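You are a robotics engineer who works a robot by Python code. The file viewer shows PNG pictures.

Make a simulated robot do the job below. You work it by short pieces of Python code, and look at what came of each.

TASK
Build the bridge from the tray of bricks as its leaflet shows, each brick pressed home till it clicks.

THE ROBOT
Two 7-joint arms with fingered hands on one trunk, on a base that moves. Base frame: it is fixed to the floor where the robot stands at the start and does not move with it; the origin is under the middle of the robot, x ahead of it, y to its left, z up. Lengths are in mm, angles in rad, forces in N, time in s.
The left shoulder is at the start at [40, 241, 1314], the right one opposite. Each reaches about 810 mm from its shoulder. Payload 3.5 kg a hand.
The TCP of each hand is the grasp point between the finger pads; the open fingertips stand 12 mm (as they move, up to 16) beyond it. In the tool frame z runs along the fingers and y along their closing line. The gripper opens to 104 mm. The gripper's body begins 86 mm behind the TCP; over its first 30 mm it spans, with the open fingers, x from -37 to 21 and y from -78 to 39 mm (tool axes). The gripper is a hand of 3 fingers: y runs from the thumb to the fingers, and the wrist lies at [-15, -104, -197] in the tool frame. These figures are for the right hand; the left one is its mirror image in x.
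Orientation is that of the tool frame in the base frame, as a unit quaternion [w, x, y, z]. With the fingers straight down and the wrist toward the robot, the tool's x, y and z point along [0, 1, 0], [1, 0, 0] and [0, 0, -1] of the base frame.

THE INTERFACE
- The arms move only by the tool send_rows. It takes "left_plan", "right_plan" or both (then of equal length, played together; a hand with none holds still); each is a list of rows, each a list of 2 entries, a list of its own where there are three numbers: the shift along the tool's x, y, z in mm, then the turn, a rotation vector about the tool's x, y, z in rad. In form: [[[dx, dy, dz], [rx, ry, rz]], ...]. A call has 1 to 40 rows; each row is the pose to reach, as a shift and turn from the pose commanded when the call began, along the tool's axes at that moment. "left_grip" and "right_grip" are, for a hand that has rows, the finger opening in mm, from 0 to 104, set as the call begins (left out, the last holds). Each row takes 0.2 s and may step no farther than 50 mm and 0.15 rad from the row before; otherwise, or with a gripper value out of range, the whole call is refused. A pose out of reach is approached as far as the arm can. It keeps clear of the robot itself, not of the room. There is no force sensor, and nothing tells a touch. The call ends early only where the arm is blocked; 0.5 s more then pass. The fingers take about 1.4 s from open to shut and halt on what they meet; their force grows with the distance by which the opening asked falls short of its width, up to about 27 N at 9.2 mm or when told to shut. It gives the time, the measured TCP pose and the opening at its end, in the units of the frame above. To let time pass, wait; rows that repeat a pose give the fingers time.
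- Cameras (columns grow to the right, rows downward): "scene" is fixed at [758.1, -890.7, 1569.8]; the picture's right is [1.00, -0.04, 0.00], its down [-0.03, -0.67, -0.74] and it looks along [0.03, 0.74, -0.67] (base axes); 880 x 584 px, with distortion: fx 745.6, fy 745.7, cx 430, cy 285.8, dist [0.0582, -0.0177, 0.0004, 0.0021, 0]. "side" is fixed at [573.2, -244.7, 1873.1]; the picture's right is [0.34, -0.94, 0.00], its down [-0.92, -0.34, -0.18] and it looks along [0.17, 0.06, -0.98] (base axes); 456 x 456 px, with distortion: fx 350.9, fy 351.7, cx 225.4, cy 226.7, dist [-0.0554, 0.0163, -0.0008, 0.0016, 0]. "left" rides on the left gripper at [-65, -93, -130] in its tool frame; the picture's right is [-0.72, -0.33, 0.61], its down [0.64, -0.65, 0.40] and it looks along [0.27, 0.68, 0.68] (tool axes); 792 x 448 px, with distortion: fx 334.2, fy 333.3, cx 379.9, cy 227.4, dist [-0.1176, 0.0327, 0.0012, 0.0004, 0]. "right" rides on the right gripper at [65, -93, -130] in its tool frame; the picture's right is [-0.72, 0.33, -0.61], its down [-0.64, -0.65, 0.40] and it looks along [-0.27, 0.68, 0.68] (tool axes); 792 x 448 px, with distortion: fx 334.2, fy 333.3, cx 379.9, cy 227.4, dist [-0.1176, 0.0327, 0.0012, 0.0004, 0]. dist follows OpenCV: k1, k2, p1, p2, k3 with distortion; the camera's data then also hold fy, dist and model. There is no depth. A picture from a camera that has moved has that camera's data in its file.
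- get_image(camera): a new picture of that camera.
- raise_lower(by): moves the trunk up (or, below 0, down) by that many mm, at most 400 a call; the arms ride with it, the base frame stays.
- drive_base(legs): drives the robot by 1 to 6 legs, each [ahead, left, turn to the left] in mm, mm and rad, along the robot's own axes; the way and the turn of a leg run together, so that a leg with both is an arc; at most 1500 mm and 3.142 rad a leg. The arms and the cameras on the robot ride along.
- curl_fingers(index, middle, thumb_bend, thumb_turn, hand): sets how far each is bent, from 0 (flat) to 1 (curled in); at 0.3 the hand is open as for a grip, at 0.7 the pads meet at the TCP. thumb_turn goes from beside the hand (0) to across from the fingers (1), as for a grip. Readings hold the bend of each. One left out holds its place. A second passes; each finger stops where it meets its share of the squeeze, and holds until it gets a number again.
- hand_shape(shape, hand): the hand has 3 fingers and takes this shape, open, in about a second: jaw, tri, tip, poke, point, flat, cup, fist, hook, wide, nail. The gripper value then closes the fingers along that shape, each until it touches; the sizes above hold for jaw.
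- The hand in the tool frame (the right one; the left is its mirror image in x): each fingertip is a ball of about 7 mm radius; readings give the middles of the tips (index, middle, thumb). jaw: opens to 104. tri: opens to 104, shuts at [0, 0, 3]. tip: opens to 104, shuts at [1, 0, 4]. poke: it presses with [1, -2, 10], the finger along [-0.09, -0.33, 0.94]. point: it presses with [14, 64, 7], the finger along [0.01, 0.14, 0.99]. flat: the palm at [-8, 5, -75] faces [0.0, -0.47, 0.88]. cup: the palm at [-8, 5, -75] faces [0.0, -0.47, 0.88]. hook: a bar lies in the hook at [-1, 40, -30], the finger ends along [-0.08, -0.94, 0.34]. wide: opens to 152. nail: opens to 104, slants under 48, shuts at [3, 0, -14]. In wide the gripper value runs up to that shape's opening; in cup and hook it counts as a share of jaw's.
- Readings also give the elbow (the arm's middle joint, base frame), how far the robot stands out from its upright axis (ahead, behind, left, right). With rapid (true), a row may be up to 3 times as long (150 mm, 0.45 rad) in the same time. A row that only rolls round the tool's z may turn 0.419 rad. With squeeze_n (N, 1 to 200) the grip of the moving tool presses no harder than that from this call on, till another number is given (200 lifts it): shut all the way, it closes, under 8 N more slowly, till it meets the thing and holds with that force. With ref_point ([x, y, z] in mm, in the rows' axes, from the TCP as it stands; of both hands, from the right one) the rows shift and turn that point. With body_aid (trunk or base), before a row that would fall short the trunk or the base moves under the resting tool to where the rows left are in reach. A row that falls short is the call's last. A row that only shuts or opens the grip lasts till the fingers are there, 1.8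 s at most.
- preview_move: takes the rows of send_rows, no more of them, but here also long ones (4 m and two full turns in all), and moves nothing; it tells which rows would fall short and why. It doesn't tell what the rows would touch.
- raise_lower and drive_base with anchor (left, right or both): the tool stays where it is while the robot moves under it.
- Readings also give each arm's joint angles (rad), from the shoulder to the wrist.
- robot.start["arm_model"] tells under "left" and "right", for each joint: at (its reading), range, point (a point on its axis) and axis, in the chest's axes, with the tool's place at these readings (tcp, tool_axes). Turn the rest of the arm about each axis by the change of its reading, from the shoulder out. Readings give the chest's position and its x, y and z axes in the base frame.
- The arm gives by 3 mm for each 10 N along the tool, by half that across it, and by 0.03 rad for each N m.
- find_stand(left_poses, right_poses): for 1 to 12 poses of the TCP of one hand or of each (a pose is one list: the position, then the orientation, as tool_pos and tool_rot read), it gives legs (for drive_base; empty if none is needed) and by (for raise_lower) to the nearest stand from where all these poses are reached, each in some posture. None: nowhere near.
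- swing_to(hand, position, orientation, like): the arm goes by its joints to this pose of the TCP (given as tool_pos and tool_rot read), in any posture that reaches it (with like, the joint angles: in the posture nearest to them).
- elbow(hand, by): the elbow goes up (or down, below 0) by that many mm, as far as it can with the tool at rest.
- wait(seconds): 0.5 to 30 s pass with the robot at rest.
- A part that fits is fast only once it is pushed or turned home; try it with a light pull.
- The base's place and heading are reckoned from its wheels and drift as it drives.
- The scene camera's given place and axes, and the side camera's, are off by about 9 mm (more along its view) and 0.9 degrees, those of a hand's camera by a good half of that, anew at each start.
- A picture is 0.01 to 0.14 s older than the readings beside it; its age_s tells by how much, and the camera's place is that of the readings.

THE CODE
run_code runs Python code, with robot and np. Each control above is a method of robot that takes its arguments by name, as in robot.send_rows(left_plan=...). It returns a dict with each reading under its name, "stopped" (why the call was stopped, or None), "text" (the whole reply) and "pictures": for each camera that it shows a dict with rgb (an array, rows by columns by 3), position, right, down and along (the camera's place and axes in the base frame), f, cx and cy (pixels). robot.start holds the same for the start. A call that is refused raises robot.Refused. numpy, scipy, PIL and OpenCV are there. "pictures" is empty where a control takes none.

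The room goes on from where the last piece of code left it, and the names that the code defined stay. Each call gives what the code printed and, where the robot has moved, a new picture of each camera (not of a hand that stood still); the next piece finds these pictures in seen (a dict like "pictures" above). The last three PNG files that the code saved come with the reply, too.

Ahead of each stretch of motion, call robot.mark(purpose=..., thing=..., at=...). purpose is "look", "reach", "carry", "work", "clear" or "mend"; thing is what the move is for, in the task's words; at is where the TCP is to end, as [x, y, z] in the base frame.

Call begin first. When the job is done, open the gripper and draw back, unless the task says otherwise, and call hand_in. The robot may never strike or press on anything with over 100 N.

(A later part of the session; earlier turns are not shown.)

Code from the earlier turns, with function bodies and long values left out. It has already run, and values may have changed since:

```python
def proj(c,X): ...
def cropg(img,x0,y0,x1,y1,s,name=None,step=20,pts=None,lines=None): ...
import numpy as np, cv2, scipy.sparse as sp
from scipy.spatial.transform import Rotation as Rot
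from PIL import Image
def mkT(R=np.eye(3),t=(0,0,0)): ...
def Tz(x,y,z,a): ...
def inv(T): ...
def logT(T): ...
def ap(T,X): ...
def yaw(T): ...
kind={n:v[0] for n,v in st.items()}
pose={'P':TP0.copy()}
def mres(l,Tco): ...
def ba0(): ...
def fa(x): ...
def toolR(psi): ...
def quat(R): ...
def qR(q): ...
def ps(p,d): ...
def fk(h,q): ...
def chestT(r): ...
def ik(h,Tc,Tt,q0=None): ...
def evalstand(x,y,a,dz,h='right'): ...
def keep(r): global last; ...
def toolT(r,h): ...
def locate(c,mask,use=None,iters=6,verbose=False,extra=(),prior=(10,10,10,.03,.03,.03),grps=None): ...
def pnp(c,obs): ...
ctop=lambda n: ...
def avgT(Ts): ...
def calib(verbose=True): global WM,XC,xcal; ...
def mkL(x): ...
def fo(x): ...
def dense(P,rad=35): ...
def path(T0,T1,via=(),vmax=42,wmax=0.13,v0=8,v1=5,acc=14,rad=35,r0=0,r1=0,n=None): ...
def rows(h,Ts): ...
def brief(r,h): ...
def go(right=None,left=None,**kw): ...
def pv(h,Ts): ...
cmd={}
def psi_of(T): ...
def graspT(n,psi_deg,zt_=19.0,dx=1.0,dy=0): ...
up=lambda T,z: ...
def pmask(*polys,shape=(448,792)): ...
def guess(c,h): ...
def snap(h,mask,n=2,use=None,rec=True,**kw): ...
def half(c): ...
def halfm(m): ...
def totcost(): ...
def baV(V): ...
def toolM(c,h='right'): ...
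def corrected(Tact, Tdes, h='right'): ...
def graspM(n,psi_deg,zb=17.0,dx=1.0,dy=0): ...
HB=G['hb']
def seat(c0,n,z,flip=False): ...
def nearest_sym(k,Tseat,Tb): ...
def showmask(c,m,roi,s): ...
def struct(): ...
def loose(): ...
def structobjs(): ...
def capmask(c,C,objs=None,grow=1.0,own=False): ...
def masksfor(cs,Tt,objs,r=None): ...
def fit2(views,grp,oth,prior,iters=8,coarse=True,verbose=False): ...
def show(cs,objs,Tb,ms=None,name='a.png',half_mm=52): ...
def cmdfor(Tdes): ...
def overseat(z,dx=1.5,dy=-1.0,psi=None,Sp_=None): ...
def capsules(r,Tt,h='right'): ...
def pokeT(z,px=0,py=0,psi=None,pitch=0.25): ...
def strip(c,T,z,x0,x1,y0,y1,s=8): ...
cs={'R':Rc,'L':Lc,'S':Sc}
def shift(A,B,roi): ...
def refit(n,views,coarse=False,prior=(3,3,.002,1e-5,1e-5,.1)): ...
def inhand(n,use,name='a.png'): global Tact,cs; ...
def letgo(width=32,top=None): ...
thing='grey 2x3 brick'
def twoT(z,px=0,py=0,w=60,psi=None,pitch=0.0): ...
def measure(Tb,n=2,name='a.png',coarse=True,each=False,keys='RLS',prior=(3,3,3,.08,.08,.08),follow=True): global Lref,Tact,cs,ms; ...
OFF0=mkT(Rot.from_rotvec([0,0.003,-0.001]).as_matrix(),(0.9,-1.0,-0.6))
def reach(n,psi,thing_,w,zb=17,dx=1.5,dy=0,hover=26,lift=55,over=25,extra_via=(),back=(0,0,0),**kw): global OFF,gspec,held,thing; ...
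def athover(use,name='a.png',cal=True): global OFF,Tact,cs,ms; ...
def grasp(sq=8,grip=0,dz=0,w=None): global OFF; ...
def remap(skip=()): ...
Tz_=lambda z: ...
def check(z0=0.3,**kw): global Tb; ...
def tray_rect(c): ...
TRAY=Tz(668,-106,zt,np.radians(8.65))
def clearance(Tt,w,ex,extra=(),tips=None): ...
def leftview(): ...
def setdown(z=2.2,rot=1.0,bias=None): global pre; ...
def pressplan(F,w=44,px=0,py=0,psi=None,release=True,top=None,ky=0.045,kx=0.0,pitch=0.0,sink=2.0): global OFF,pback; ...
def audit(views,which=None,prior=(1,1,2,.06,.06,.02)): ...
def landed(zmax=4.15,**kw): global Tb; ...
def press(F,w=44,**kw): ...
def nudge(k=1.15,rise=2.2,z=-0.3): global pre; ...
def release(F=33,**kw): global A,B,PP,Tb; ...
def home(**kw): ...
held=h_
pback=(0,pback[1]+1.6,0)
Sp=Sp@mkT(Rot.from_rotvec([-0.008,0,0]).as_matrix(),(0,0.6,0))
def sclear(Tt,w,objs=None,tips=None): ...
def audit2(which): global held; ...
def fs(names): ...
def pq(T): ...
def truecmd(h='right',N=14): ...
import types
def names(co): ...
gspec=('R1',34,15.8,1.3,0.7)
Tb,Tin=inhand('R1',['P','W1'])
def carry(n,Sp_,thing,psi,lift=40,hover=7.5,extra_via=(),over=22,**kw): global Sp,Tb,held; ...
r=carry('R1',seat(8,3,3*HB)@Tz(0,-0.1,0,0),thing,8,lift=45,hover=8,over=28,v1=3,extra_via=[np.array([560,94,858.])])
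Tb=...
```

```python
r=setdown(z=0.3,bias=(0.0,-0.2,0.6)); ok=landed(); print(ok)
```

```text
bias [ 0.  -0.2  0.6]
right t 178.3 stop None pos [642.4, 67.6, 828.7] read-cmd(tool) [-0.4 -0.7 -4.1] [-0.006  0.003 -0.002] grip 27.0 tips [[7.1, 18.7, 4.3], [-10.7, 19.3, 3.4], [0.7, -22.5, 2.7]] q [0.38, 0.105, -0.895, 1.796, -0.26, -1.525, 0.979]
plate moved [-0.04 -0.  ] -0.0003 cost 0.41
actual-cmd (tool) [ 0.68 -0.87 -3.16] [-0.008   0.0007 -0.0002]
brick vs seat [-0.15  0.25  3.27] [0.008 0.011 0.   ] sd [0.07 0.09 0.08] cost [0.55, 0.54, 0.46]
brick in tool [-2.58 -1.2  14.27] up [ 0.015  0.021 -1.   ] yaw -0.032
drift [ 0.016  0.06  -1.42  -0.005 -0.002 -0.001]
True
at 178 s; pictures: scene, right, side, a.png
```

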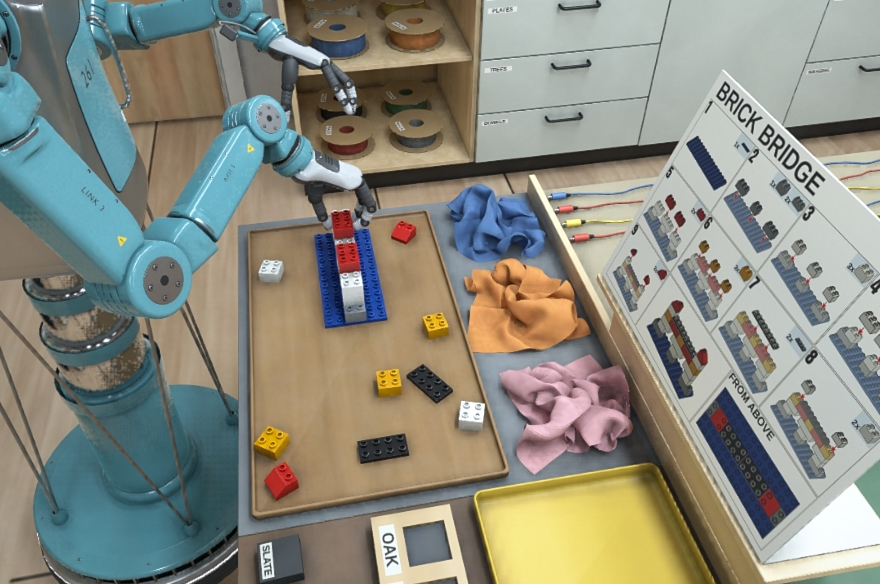

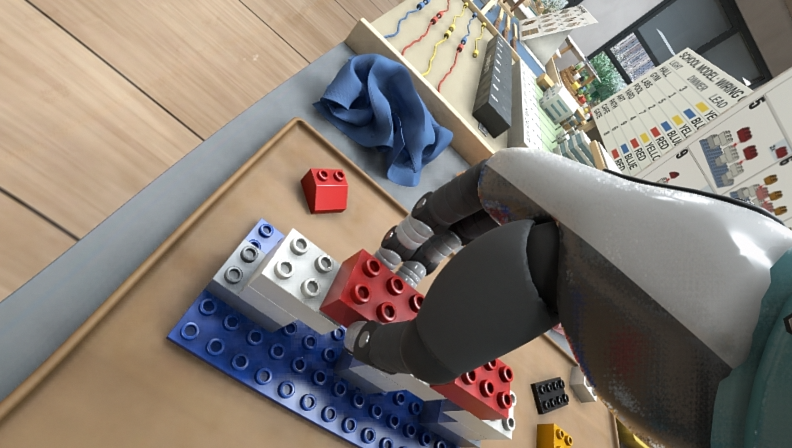

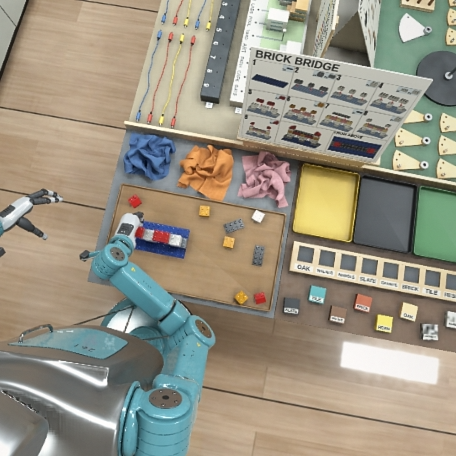

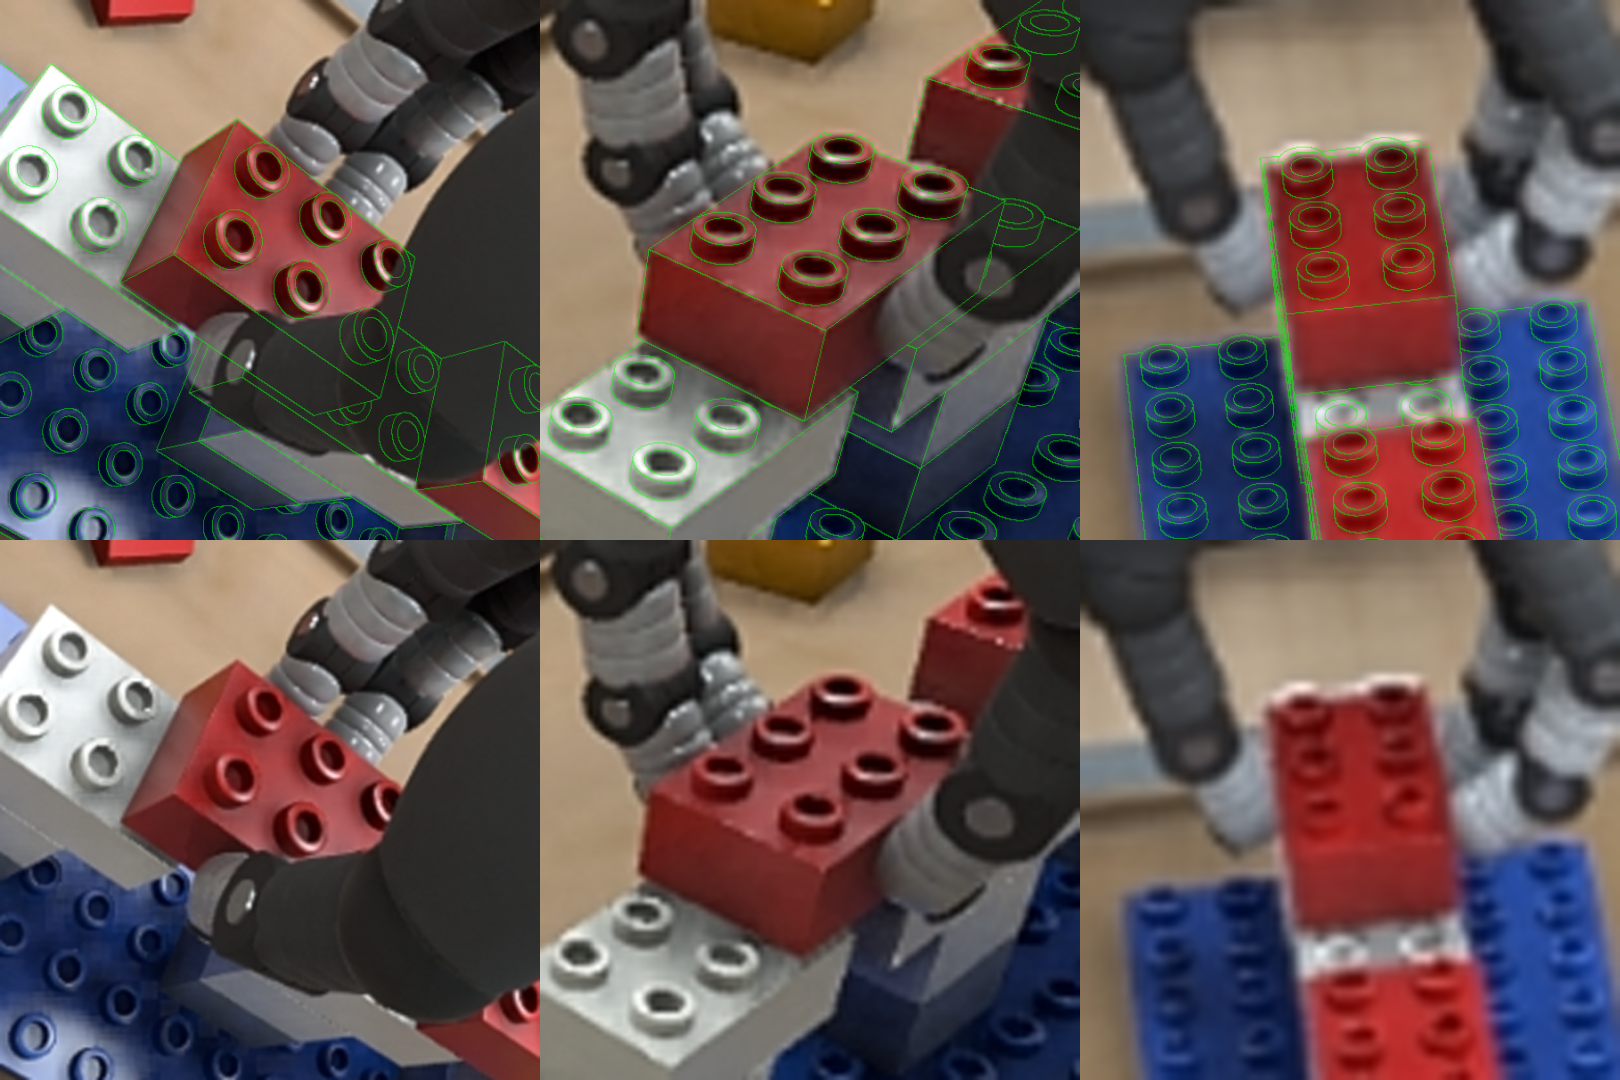

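```python
ok=release(30,px=-0.3,py=-1.2,sink=4.5); print(ok)
if ok: home(); audit2(['V4','V2','R2','R1'])
```

```text
right t 180.8 stop None pos [613.3, 64.5, 849.0] read-cmd(tool) [ 1.3 -1.1  0.5] [-0.004 -0.001  0.003] grip 43.6 tips [[6.2, 29.2, 3.7], [-11.0, 28.9, 3.1], [0.1, -30.6, 2.4]] q [0.354, 0.124, -0.934, 1.936, -0.267, -1.635, 0.962]
plate moved [0.26 0.02] -0.0003 cost 0.4
actual-cmd (tool) [ 0.92 -1.31  0.23] [-0.0032 -0.0006  0.006 ]
brick vs seat [-0.03  0.22  3.13] [0.001 0.006 0.001] sd [0.11 0.1  0.11] cost [0.9, 0.78, 0.54]
brick in tool [-2.04 28.12 36.14] up [ 0.003  0.004 -1.   ] yaw -0.008
True
right t 182.0 stop None pos [613.1, 67.5, 839.9] read-cmd(tool) [  4.    0.5 -10.4] [-0.03   0.008  0.008] grip 43.6 tips [[5.7, 28.0, 2.9], [-11.1, 27.4, 2.6], [0.1, -30.6, 2.4]] q [0.335, 0.131, -0.942, 1.911, -0.298, -1.58, 0.988]
plate moved [-0.3 -0.1] 0.0001 cost 0.41
actual-cmd (tool) [  0.96   0.45 -10.12] [-0.0322  0.0117  0.0087]
brick vs seat [-0.22 -0.2   0.12] [-0.005  0.006  0.001] sd [0.08 0.08 0.09] cost [0.63, 0.65, 0.47]
brick in tool [-3.17 27.4  30.27] up [ 0.015  0.027 -1.   ] yaw -0.011
balls in plate axes [[8.5, 0.0, 27.5], [-8.3, 0.8, 27.5]]
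  V4 xyz [ 0.57  0.25 -0.23] rot [ 0.04  -0.031  0.004] sd [0.104 0.005 0.005] [0.42, 0.56, 0.35]
  V2 xyz [ 0.08 -0.1   0.01] rot [ 0.    -0.002  0.007] sd [0.066 0.002 0.002] [0.74, 0.68, 0.41]
  R2 xyz [-0.02  0.18  0.18] rot [-0.001  0.004 -0.006] sd [0.081 0.003 0.003] [0.45, 0.4]
  R1 xyz [-0.22 -0.2   0.11] rot [-0.005  0.006  0.001] sd [0.095 0.003 0.003] [0.63, 0.65, 0.47]
at 182 s; pictures: scene, right, side, a.png
```

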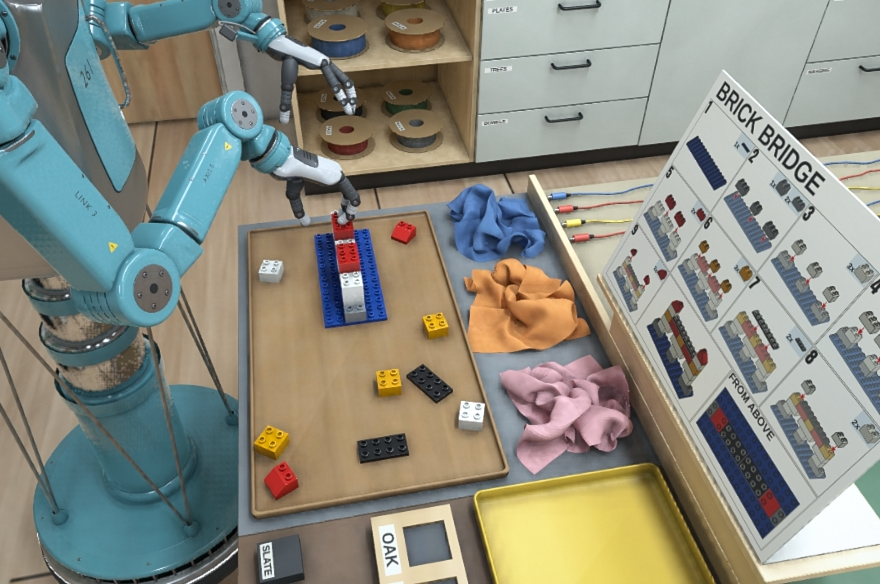

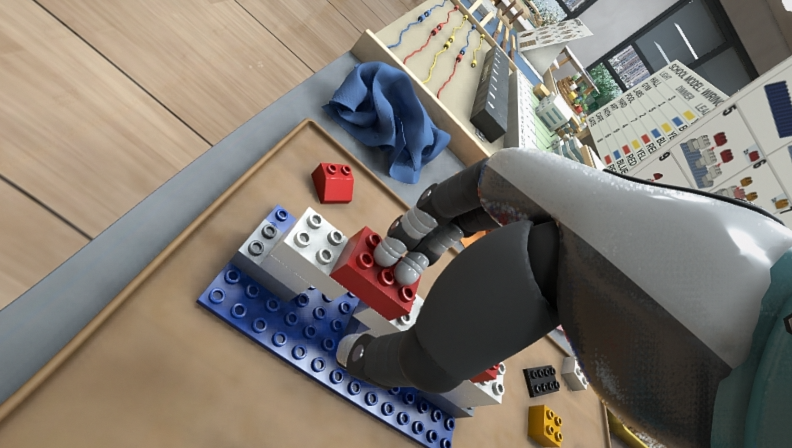

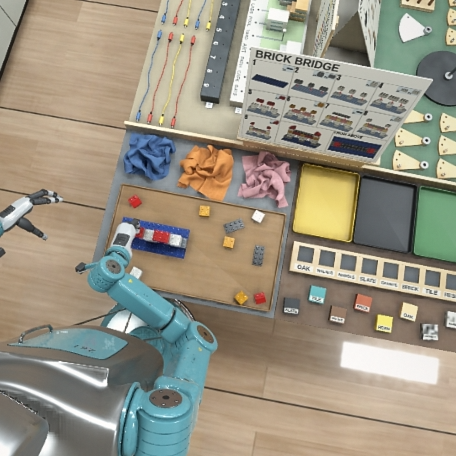

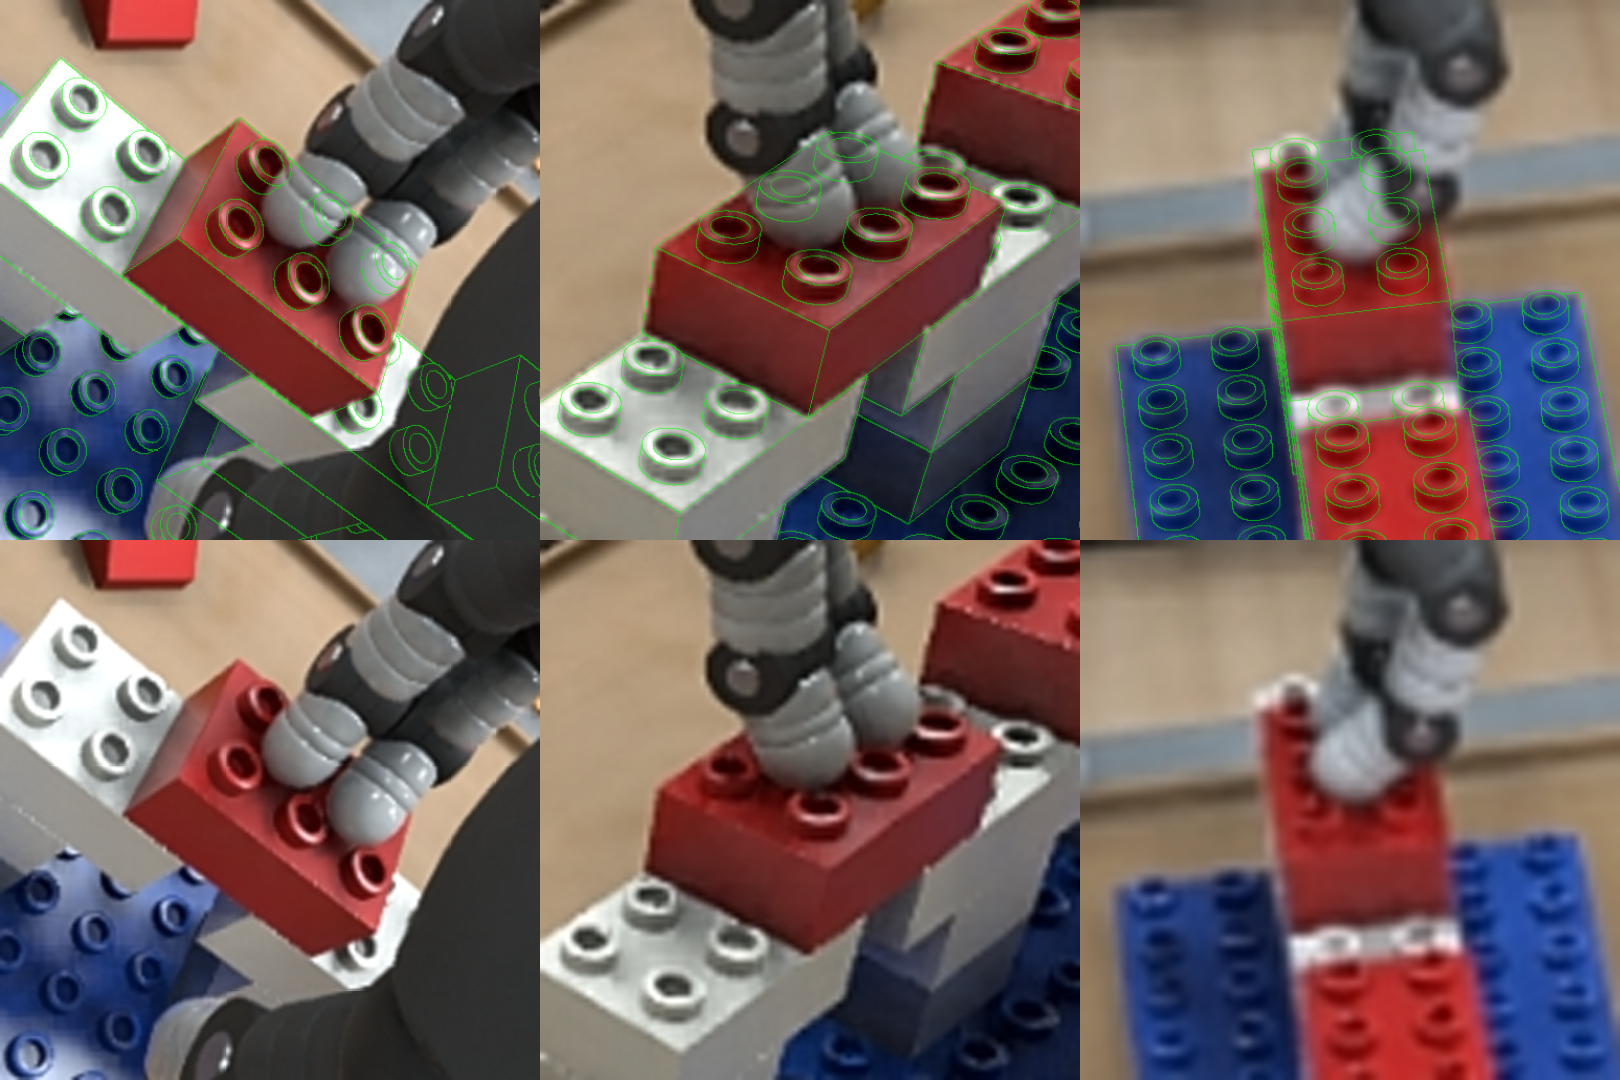

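```python
def tryg(n,psi,w=41,zb=15.8,dx=2.3,dy=0):
    T=graspM(n,psi,zb,dx,dy); q,e,mg=ik('right',chestT(last),WM@T,last['right_joint angles'])
    q2,e2,mg2=ik('right',chestT(last),WM@up(T,70),q)
    print(n,np.degrees(psi_of(T)).round(0),'dy',dy,clearance(T,w,[n,'P']),'ik',round(e,1),mg.min().round(2),mg.argmin(),'up',round(e2,1),mg2.min().round(2),mg2.argmin())
for a in (('Y1',15),('Y1',105),('Y2',7),('Y2',97),('Y3',-28),('Y3',62)):
    for dy in (-1.5,0,1.5): tryg(*a,dy=dy)
print({n:(pose[n][:2,3].round(1).tolist(),np.degrees(yaw(pose[n])).round(1)) for n in pose}); print(TRAY[:2,3],np.degrees(yaw(TRAY)))
```

```text
Y1 15.0 dy -1.5 {'m-rim': 3.8, 'i-rim': 5.5} ik 0.0 0.83 1 up 0.0 0.85 3
Y1 15.0 dy 0 {'m-rim': 2.7, 'i-rim': 4.4} ik 0.0 0.83 1 up 0.0 0.85 5
Y1 15.0 dy 1.5 {'m-rim': 1.5, 'i-rim': 3.2} ik 0.0 0.83 1 up 0.0 0.85 5
Y1 105.0 dy -1.5 {} ik 0.0 0.32 3 up 0.0 0.77 5
Y1 105.0 dy 0 {} ik 0.0 0.33 3 up 0.0 0.79 5
Y1 105.0 dy 1.5 {} ik 0.0 0.34 3 up 0.0 0.82 5
Y2 7.0 dy -1.5 {'i-K1': -3.5, 'm-K1': 4.0} ik 0.0 0.74 3 up 0.0 0.52 3
Y2 7.0 dy 0 {'i-K1': -4.5, 'm-K1': 3.0} ik 0.0 0.74 3 up 0.0 0.53 3
Y2 7.0 dy 1.5 {'i-K1': -5.5, 'm-K1': 1.9} ik 0.0 0.75 3 up 0.0 0.53 3
Y2 97.0 dy -1.5 {} ik 0.0 0.97 5 up 0.0 0.91 5
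Y2 97.0 dy 0 {} ik 0.0 0.98 5 up 0.0 0.91 5
Y2 97.0 dy 1.5 {} ik 0.0 0.99 4 up 0.0 0.92 5
Y3 -27.0 dy -1.5 {'t-rim': -3.2, 'm-S2': 3.4} ik 0.0 0.36 3 up 0.0 0.12 3
Y3 -27.0 dy 0 {'t-rim': -2.9, 'm-S2': 3.5} ik 0.0 0.37 3 up 0.0 0.13 3
Y3 -27.0 dy 1.5 {'t-rim': -2.4, 'm-S2': 3.7} ik 0.0 0.37 3 up 0.0 0.13 3
Y3 63.0 dy -1.5 {'t-rim': -1.8} ik 0.0 0.69 3 up 0.0 0.46 4
Y3 63.0 dy 0 {'t-rim': -1.2} ik 0.0 0.68 3 up 0.0 0.39 4
Y3 63.0 dy 1.5 {'t-rim': -0.5} ik 0.0 0.68 3 up 0.0 0.47 3
{'P': ([647.3, 22.9], np.float64(98.9)), 'W1': ([521.5, 29.1], np.float64(82.3)), 'S1': ([738.2, 124.6], np.float64(-123.5)), 'Y1': ([785.3, -104.1], np.float64(15.3)), 'Y2': ([716.2, -213.2], np.float64(7.3)), 'K1': ([773.4, -209.7], np.float64(130.3)), 'W3': ([828.1, -273.2], np.float64(80.4)), 'K2': ([709.5, -316.8], np.float64(9.6)), 'Y3': ([566.3, -308.7], np.float64(62.7)), 'S2': ([583.8, -365.2], np.float64(-146.3))}
[ 668. -106.] 8.650000000000002
at 182 s; pictures: none, as the robot has not moved
```

```python
for dx in (-2,-1,0): tryg('Y3',62,w=39,zb=16.3,dx=dx,dy=1)
r=reach('Y1',15,'yellow 2x2 brick',41,zb=15.8,dx=2.4,dy=-0.7,back=np.array(pback)*1.5,lift=48,over=80)
if r:
    athover(['P','Y1','K1','Y2','W3','S1'])
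    print(clearance(graspM(*gspec),41,['Y1','P']),sclear(graspM(*gspec),41))
```

```text
Y3 63.0 dy 1 {'t-rim': 2.9} ik 0.0 0.7 3 up 0.0 0.46 4
Y3 63.0 dy 1 {'t-rim': 2.2} ik 0.0 0.69 3 up 0.0 0.48 3
Y3 63.0 dy 1 {'t-rim': 1.5} ik 0.0 0.69 3 up 0.0 0.48 3
11 every row is in reach
right t 184.8 stop None pos [787.0, -96.9, 788.6] read-cmd(tool) [ 0.6 -0.3 -1.2] [-0.002 -0.002  0.002] grip 40.6 tips [[6.5, 27.3, 4.1], [-11.1, 27.8, 4.2], [0.5, -27.5, 2.6]] q [0.457, 0.456, -0.583, 1.541, 0.251, -1.044, 0.536]
plate moved [0.04 0.2 ] -0.0003 0.36
{'Y1': ([-0.6, -0.6], np.float64(-0.001), [0.33]), 'K1': ([-0.6, -0.4], np.float64(-0.005), [0.24]), 'W3': ([-0.7, -0.5], np.float64(-0.005), [0.42]), 'K2': ([-0.5, -0.2], np.float64(-0.003), [0.23])}
{'Y1': ([-0.0, 0.0], np.float64(-0.0), [0.49, 0.33]), 'K1': ([-0.0, 0.0], np.float64(-0.0), [0.71, 0.24]), 'Y2': ([0.0, 0.0], np.float64(0.0), [0.34]), 'W3': ([0.0, 0.0], np.float64(-0.001), [0.75, 0.45]), 'S1': ([-0.0, 0.0], np.float64(-0.0), [0.27])}
actual-cmd [ 0.491 -0.268 -0.766 -0.001 -0.002  0.003]
{'m-rim': 3.7, 'i-rim': 5.4} {'11-R2': 55.8, '7-G2': 64.4, '8-V1': 65.3, '8-G2': 65.5}
at 185 s; pictures: scene, right, side, a.png
```

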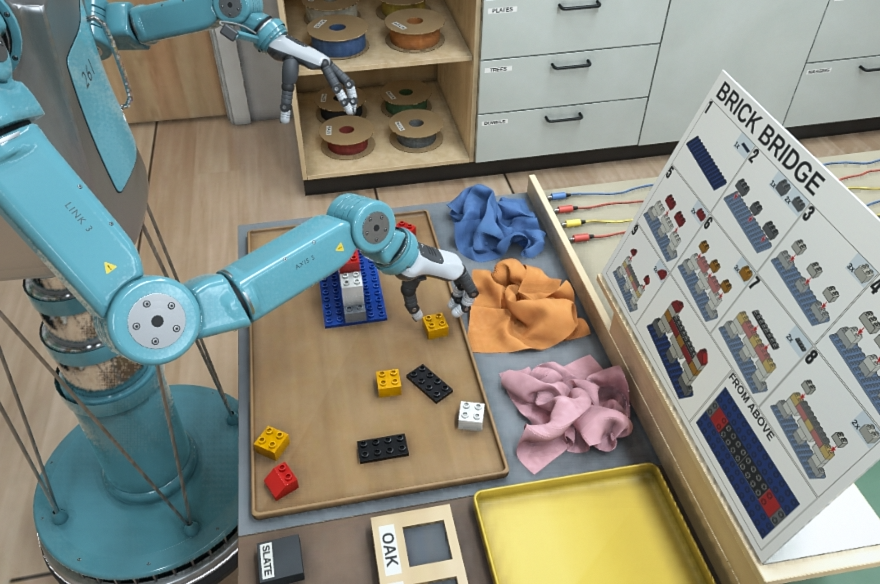

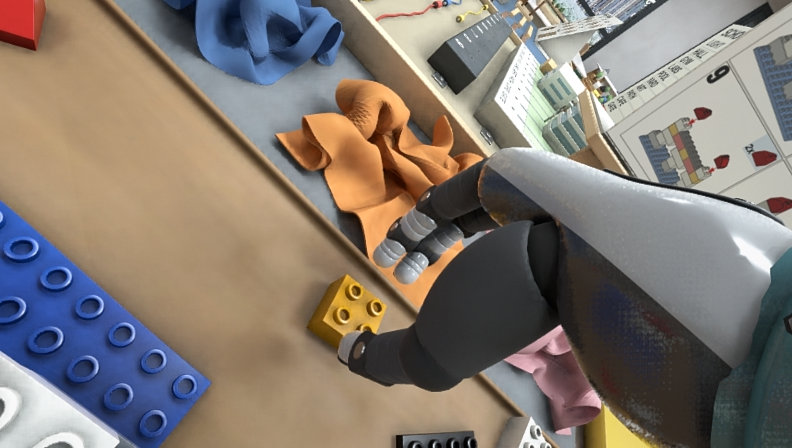

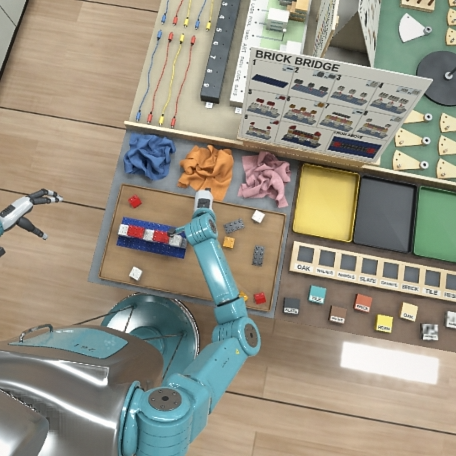

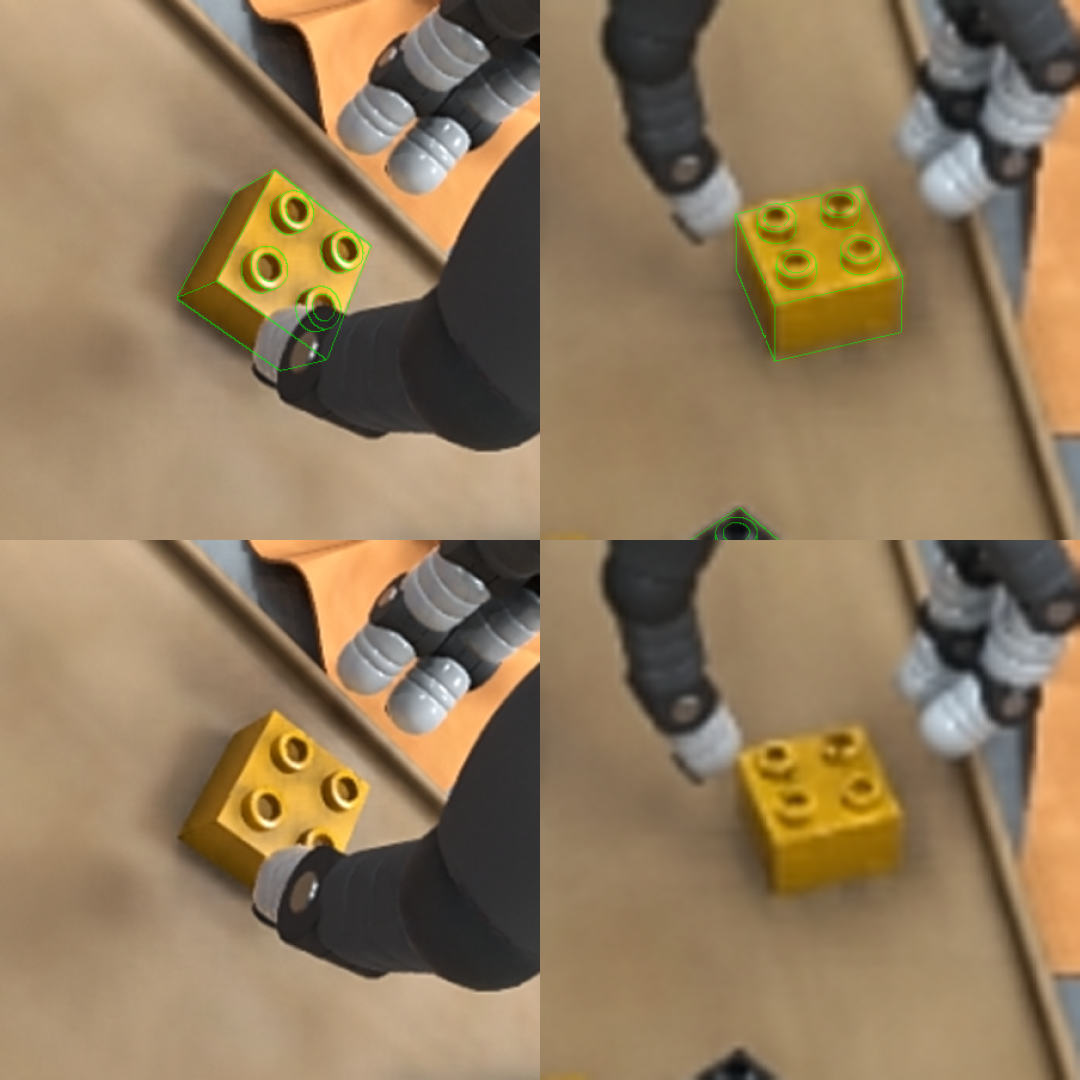

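```python
def rimlines(c,Tr):
    L=[]
    for hx,hy,z in ((154.5,273.5,0),(154.5,273.5,8),(159.5,278.5,8)):
        P_=[(hx,y,z) for y in np.linspace(-hy,hy,30)]+[(x,hy,z) for x in np.linspace(hx,-hx,30)]+[(-hx,y,z) for y in np.linspace(hy,-hy,30)]+[(x,-hy,z) for x in np.linspace(-hx,hx,30)]
        X=ap(Tr,np.array(P_,float)); uv=proj(c,X); d=(X-c['position'])@c['along']; r_=np.linalg.norm(X-c['position'],axis=1); okk=d>0.55*r_
        L+=[(uv[i],uv[i+1]) for i in range(len(uv)-1) if okk[i] and okk[i+1]]
    return L
print(TRAY.round(2))
a=cropg(cs['R']['rgb'],200,130,470,360,4,step=0,lines=rimlines(cs['R'],TRAY))
b=cropg(cs['S']['rgb'],230,200,520,530,3,step=0,lines=rimlines(cs['S'],TRAY))
Image.fromarray(a).save('a.png'); Image.fromarray(b).save('b.png')
```

```text
[[   0.99   -0.15    0.    668.  ]
 [   0.15    0.99    0.   -106.  ]
 [   0.      0.      1.    742.89]
 [   0.      0.      0.      1.  ]]
at 185 s; pictures: a.png, b.png
```

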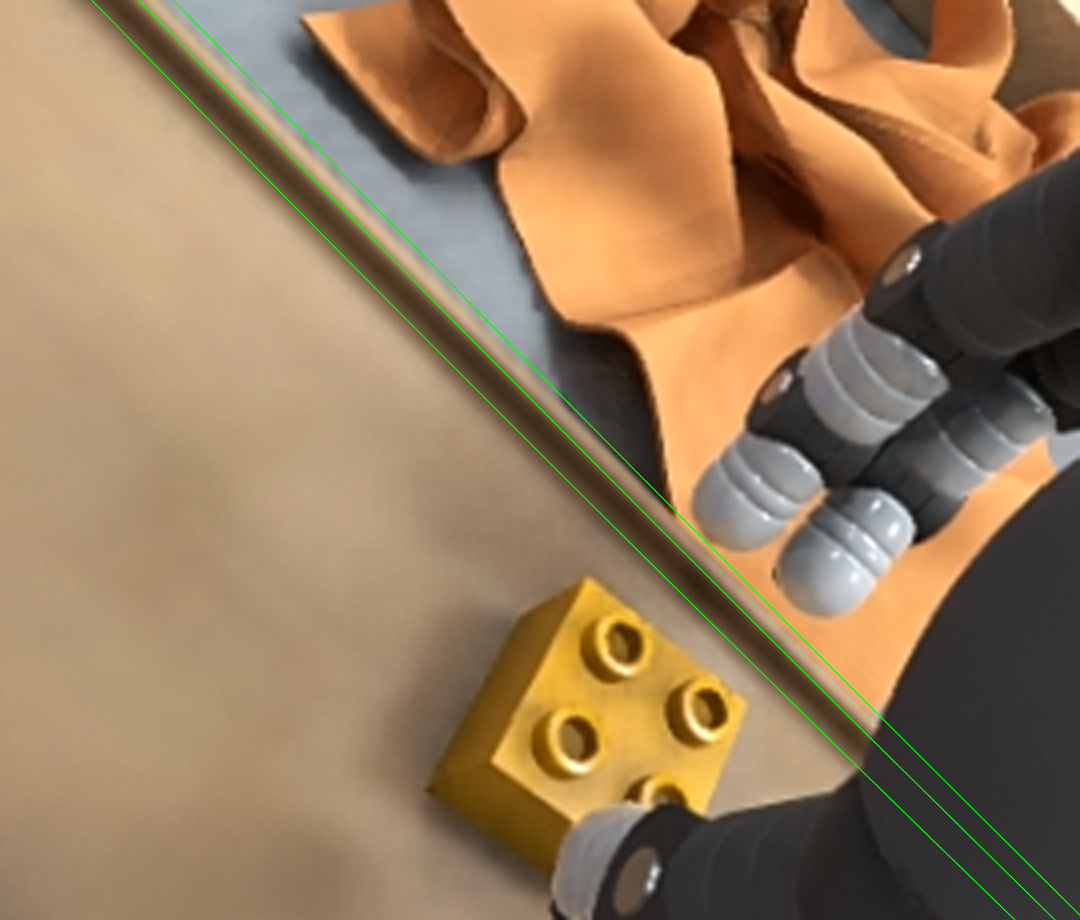

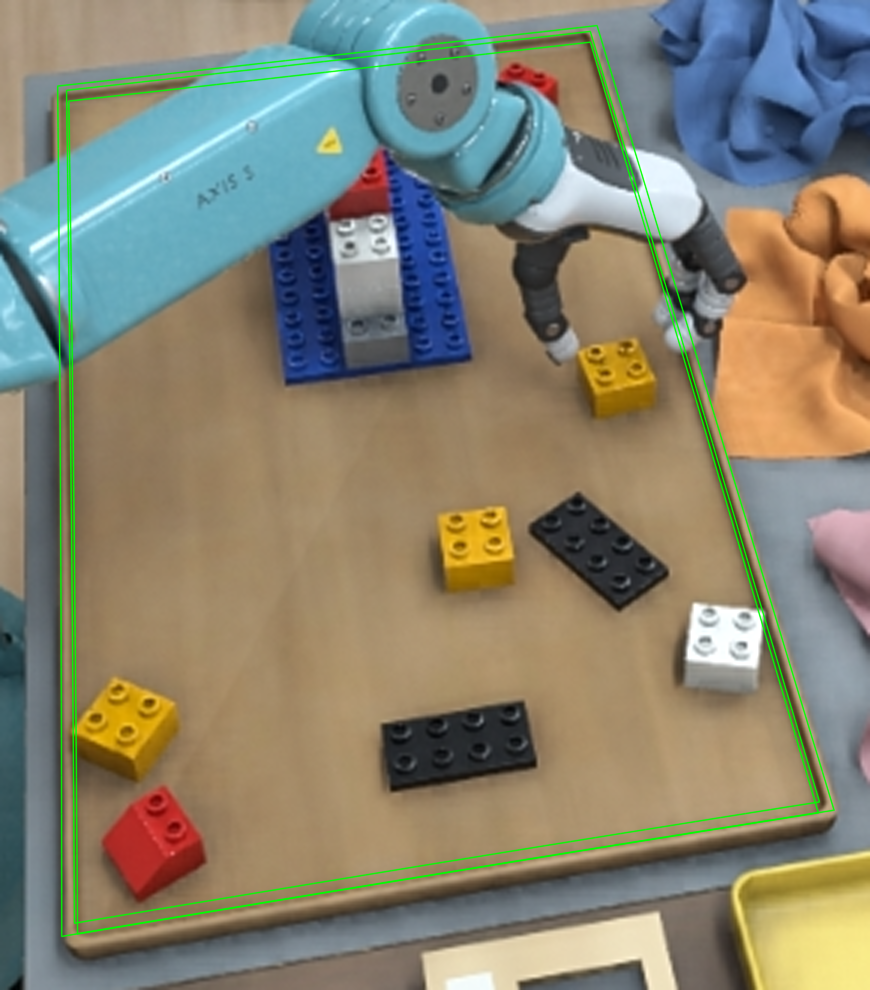

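```python
TRAY=mkT(t=(-1.2,-1.5,0))@TRAY@Tz(0,0,0,0.005)
print(clearance(graspM(*gspec),41,['Y1','P']))
r=grasp(sq=200,grip=24)
Tb,Tin=inhand('Y1',['P','K1','W3','S1'])
```

```text
{'m-rim': 2.6, 'i-rim': 4.3}
right t 185.7 stop None pos [786.1, -98.0, 761.4] read-cmd(tool) [-0.  -0.1 -0.7] [ 0.003 -0.003 -0.004] grip 40.6 tips [[6.5, 27.3, 4.1], [-11.1, 27.8, 4.2], [0.5, -27.5, 2.6]] q [0.443, 0.436, -0.595, 1.459, 0.237, -0.956, 0.524]
right t 187.1 stop None pos [786.2, -97.9, 761.6] read-cmd(tool) [ 0.   0.  -0.9] [-0.    -0.003 -0.001] grip 27.1 tips [[6.1, 20.0, 3.7], [-11.2, 20.8, 4.5], [0.0, -20.8, 2.8]] q [0.443, 0.436, -0.595, 1.459, 0.236, -0.958, 0.524]
actual-cmd [ 0.105 -0.476 -0.691 -0.006 -0.    -0.002] brick moved [-0.225  0.002  0.593  0.     0.001  0.016]
brick in tool [-1.66  0.6  14.54] up [-0.003  0.006 -1.   ] yaw -0.015 [0.45, 0.39]
at 187 s; pictures: scene, right, side, a.png
```

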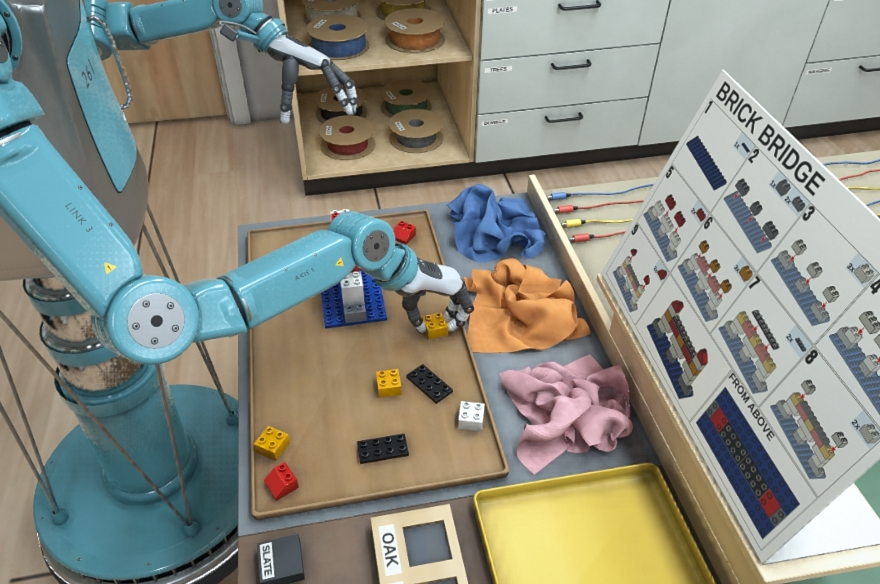

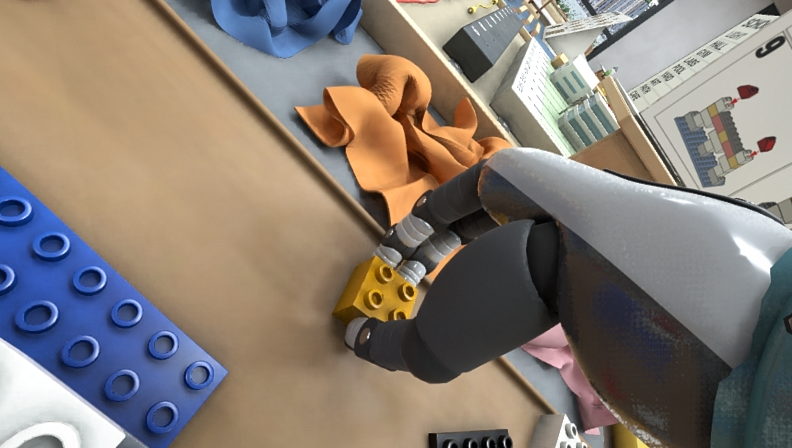

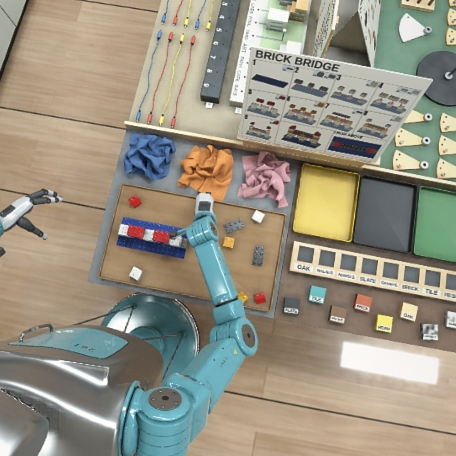

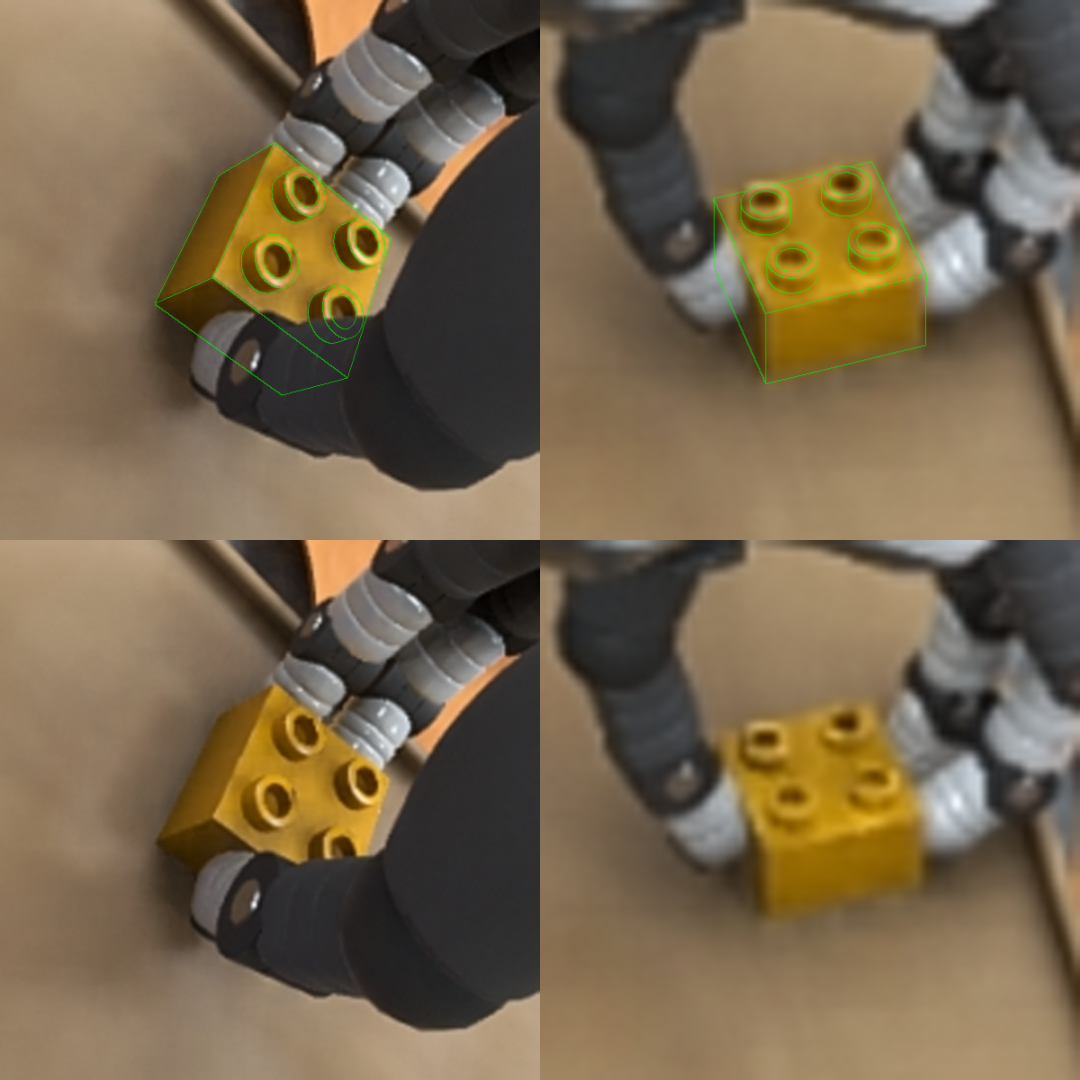

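```python
def carry(n,Sp_,thing,psi,lift=40,hover=7.5,extra_via=(),over=22,sx=0,ox=0,tilt=0,**kw):
    global held,Sp,Tb
    Tb_want=mkT(toolR(np.radians(psi)))@Tin
    Sl=nearest_sym(kind[n],pose['P']@Sp_,Tb_want); ex=pose['P'][:3,0]
    Hb=up(Sl,hover); Hb=mkT(Rot.from_rotvec(pose['P'][:3,1]*tilt).as_matrix()@Hb[:3,:3],Hb[:3,3]+ex*sx)
    T1=cmdfor(Hb@inv(Tin)); p0=cmd['right'][:3,3]
    pl=path(cmd['right'],T1,via=[p0+[0,0,lift],*extra_via,T1[:3,3]+[0,0,over]+ex*ox],r0=18,r1=kw.pop('r1',8),**kw)
    t=robot.preview_move(right_plan=rows('right',pl))['text']; print('psi',np.degrees(psi_of(T1)).round(1),'rows',len(pl),t.split('\n')[0])
    if not t.startswith('every row'): return None
    held=n; pose.pop(n,None); Sp=inv(pose['P'])@Sl
    robot.mark(purpose='carry',thing=thing,at=cmdfor(up(Sl,3)@inv(Tin))[:3,3].round().tolist())
    r=go(pl); Tb=Hb; return r
def rel():
    R=mkT(Sp[:3,:3]); d=logT(inv(pose['P']@Sp@inv(R))@Tb@inv(R)); print('plate axes:',d[:3].round(2),d[3:].round(3)); return d
OFF=mkT(OFF0[:3,:3],(0.6,-1.5,-0.2))
r=carry('Y1',seat(11,2,3*HB)@Tz(0.1,-0.1,0,0),thing,8,lift=110,hover=8.5,over=44,v1=3,sx=3,ox=5,r1=30)
if r: Tb=measure(Tb); rel()
```

```text
psi 8.5 rows 13 every row is in reach
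right t 190.2 stop None pos [633.5, 110.9, 834.8] read-cmd(tool) [ 1.2 -1.5 -1.8] [ 0.003 -0.006  0.001] grip 27.3 tips [[6.1, 20.0, 3.7], [-11.2, 20.8, 4.5], [0.0, -20.8, 2.8]] q [0.447, -0.003, -0.963, 1.688, -0.279, -1.566, 1.014]
plate moved [-0.08 -0.1 ] -0.001 cost 0.43
actual-cmd (tool) [ 1.51 -1.78 -0.48] [-0.0001 -0.0038  0.0029]
brick vs seat [-0.9   4.01  8.61] [-0.005  0.005 -0.01 ] sd [0.12 0.09 0.1 ] cost [0.53, 0.66, 0.42]
brick in tool [-1.55  0.16 14.71] up [-0.005  0.012 -1.   ] yaw -0.007
plate axes: [4.01 0.9  8.61] [ 0.005  0.005 -0.01 ]
at 190 s; pictures: scene, right, side, a.png
```

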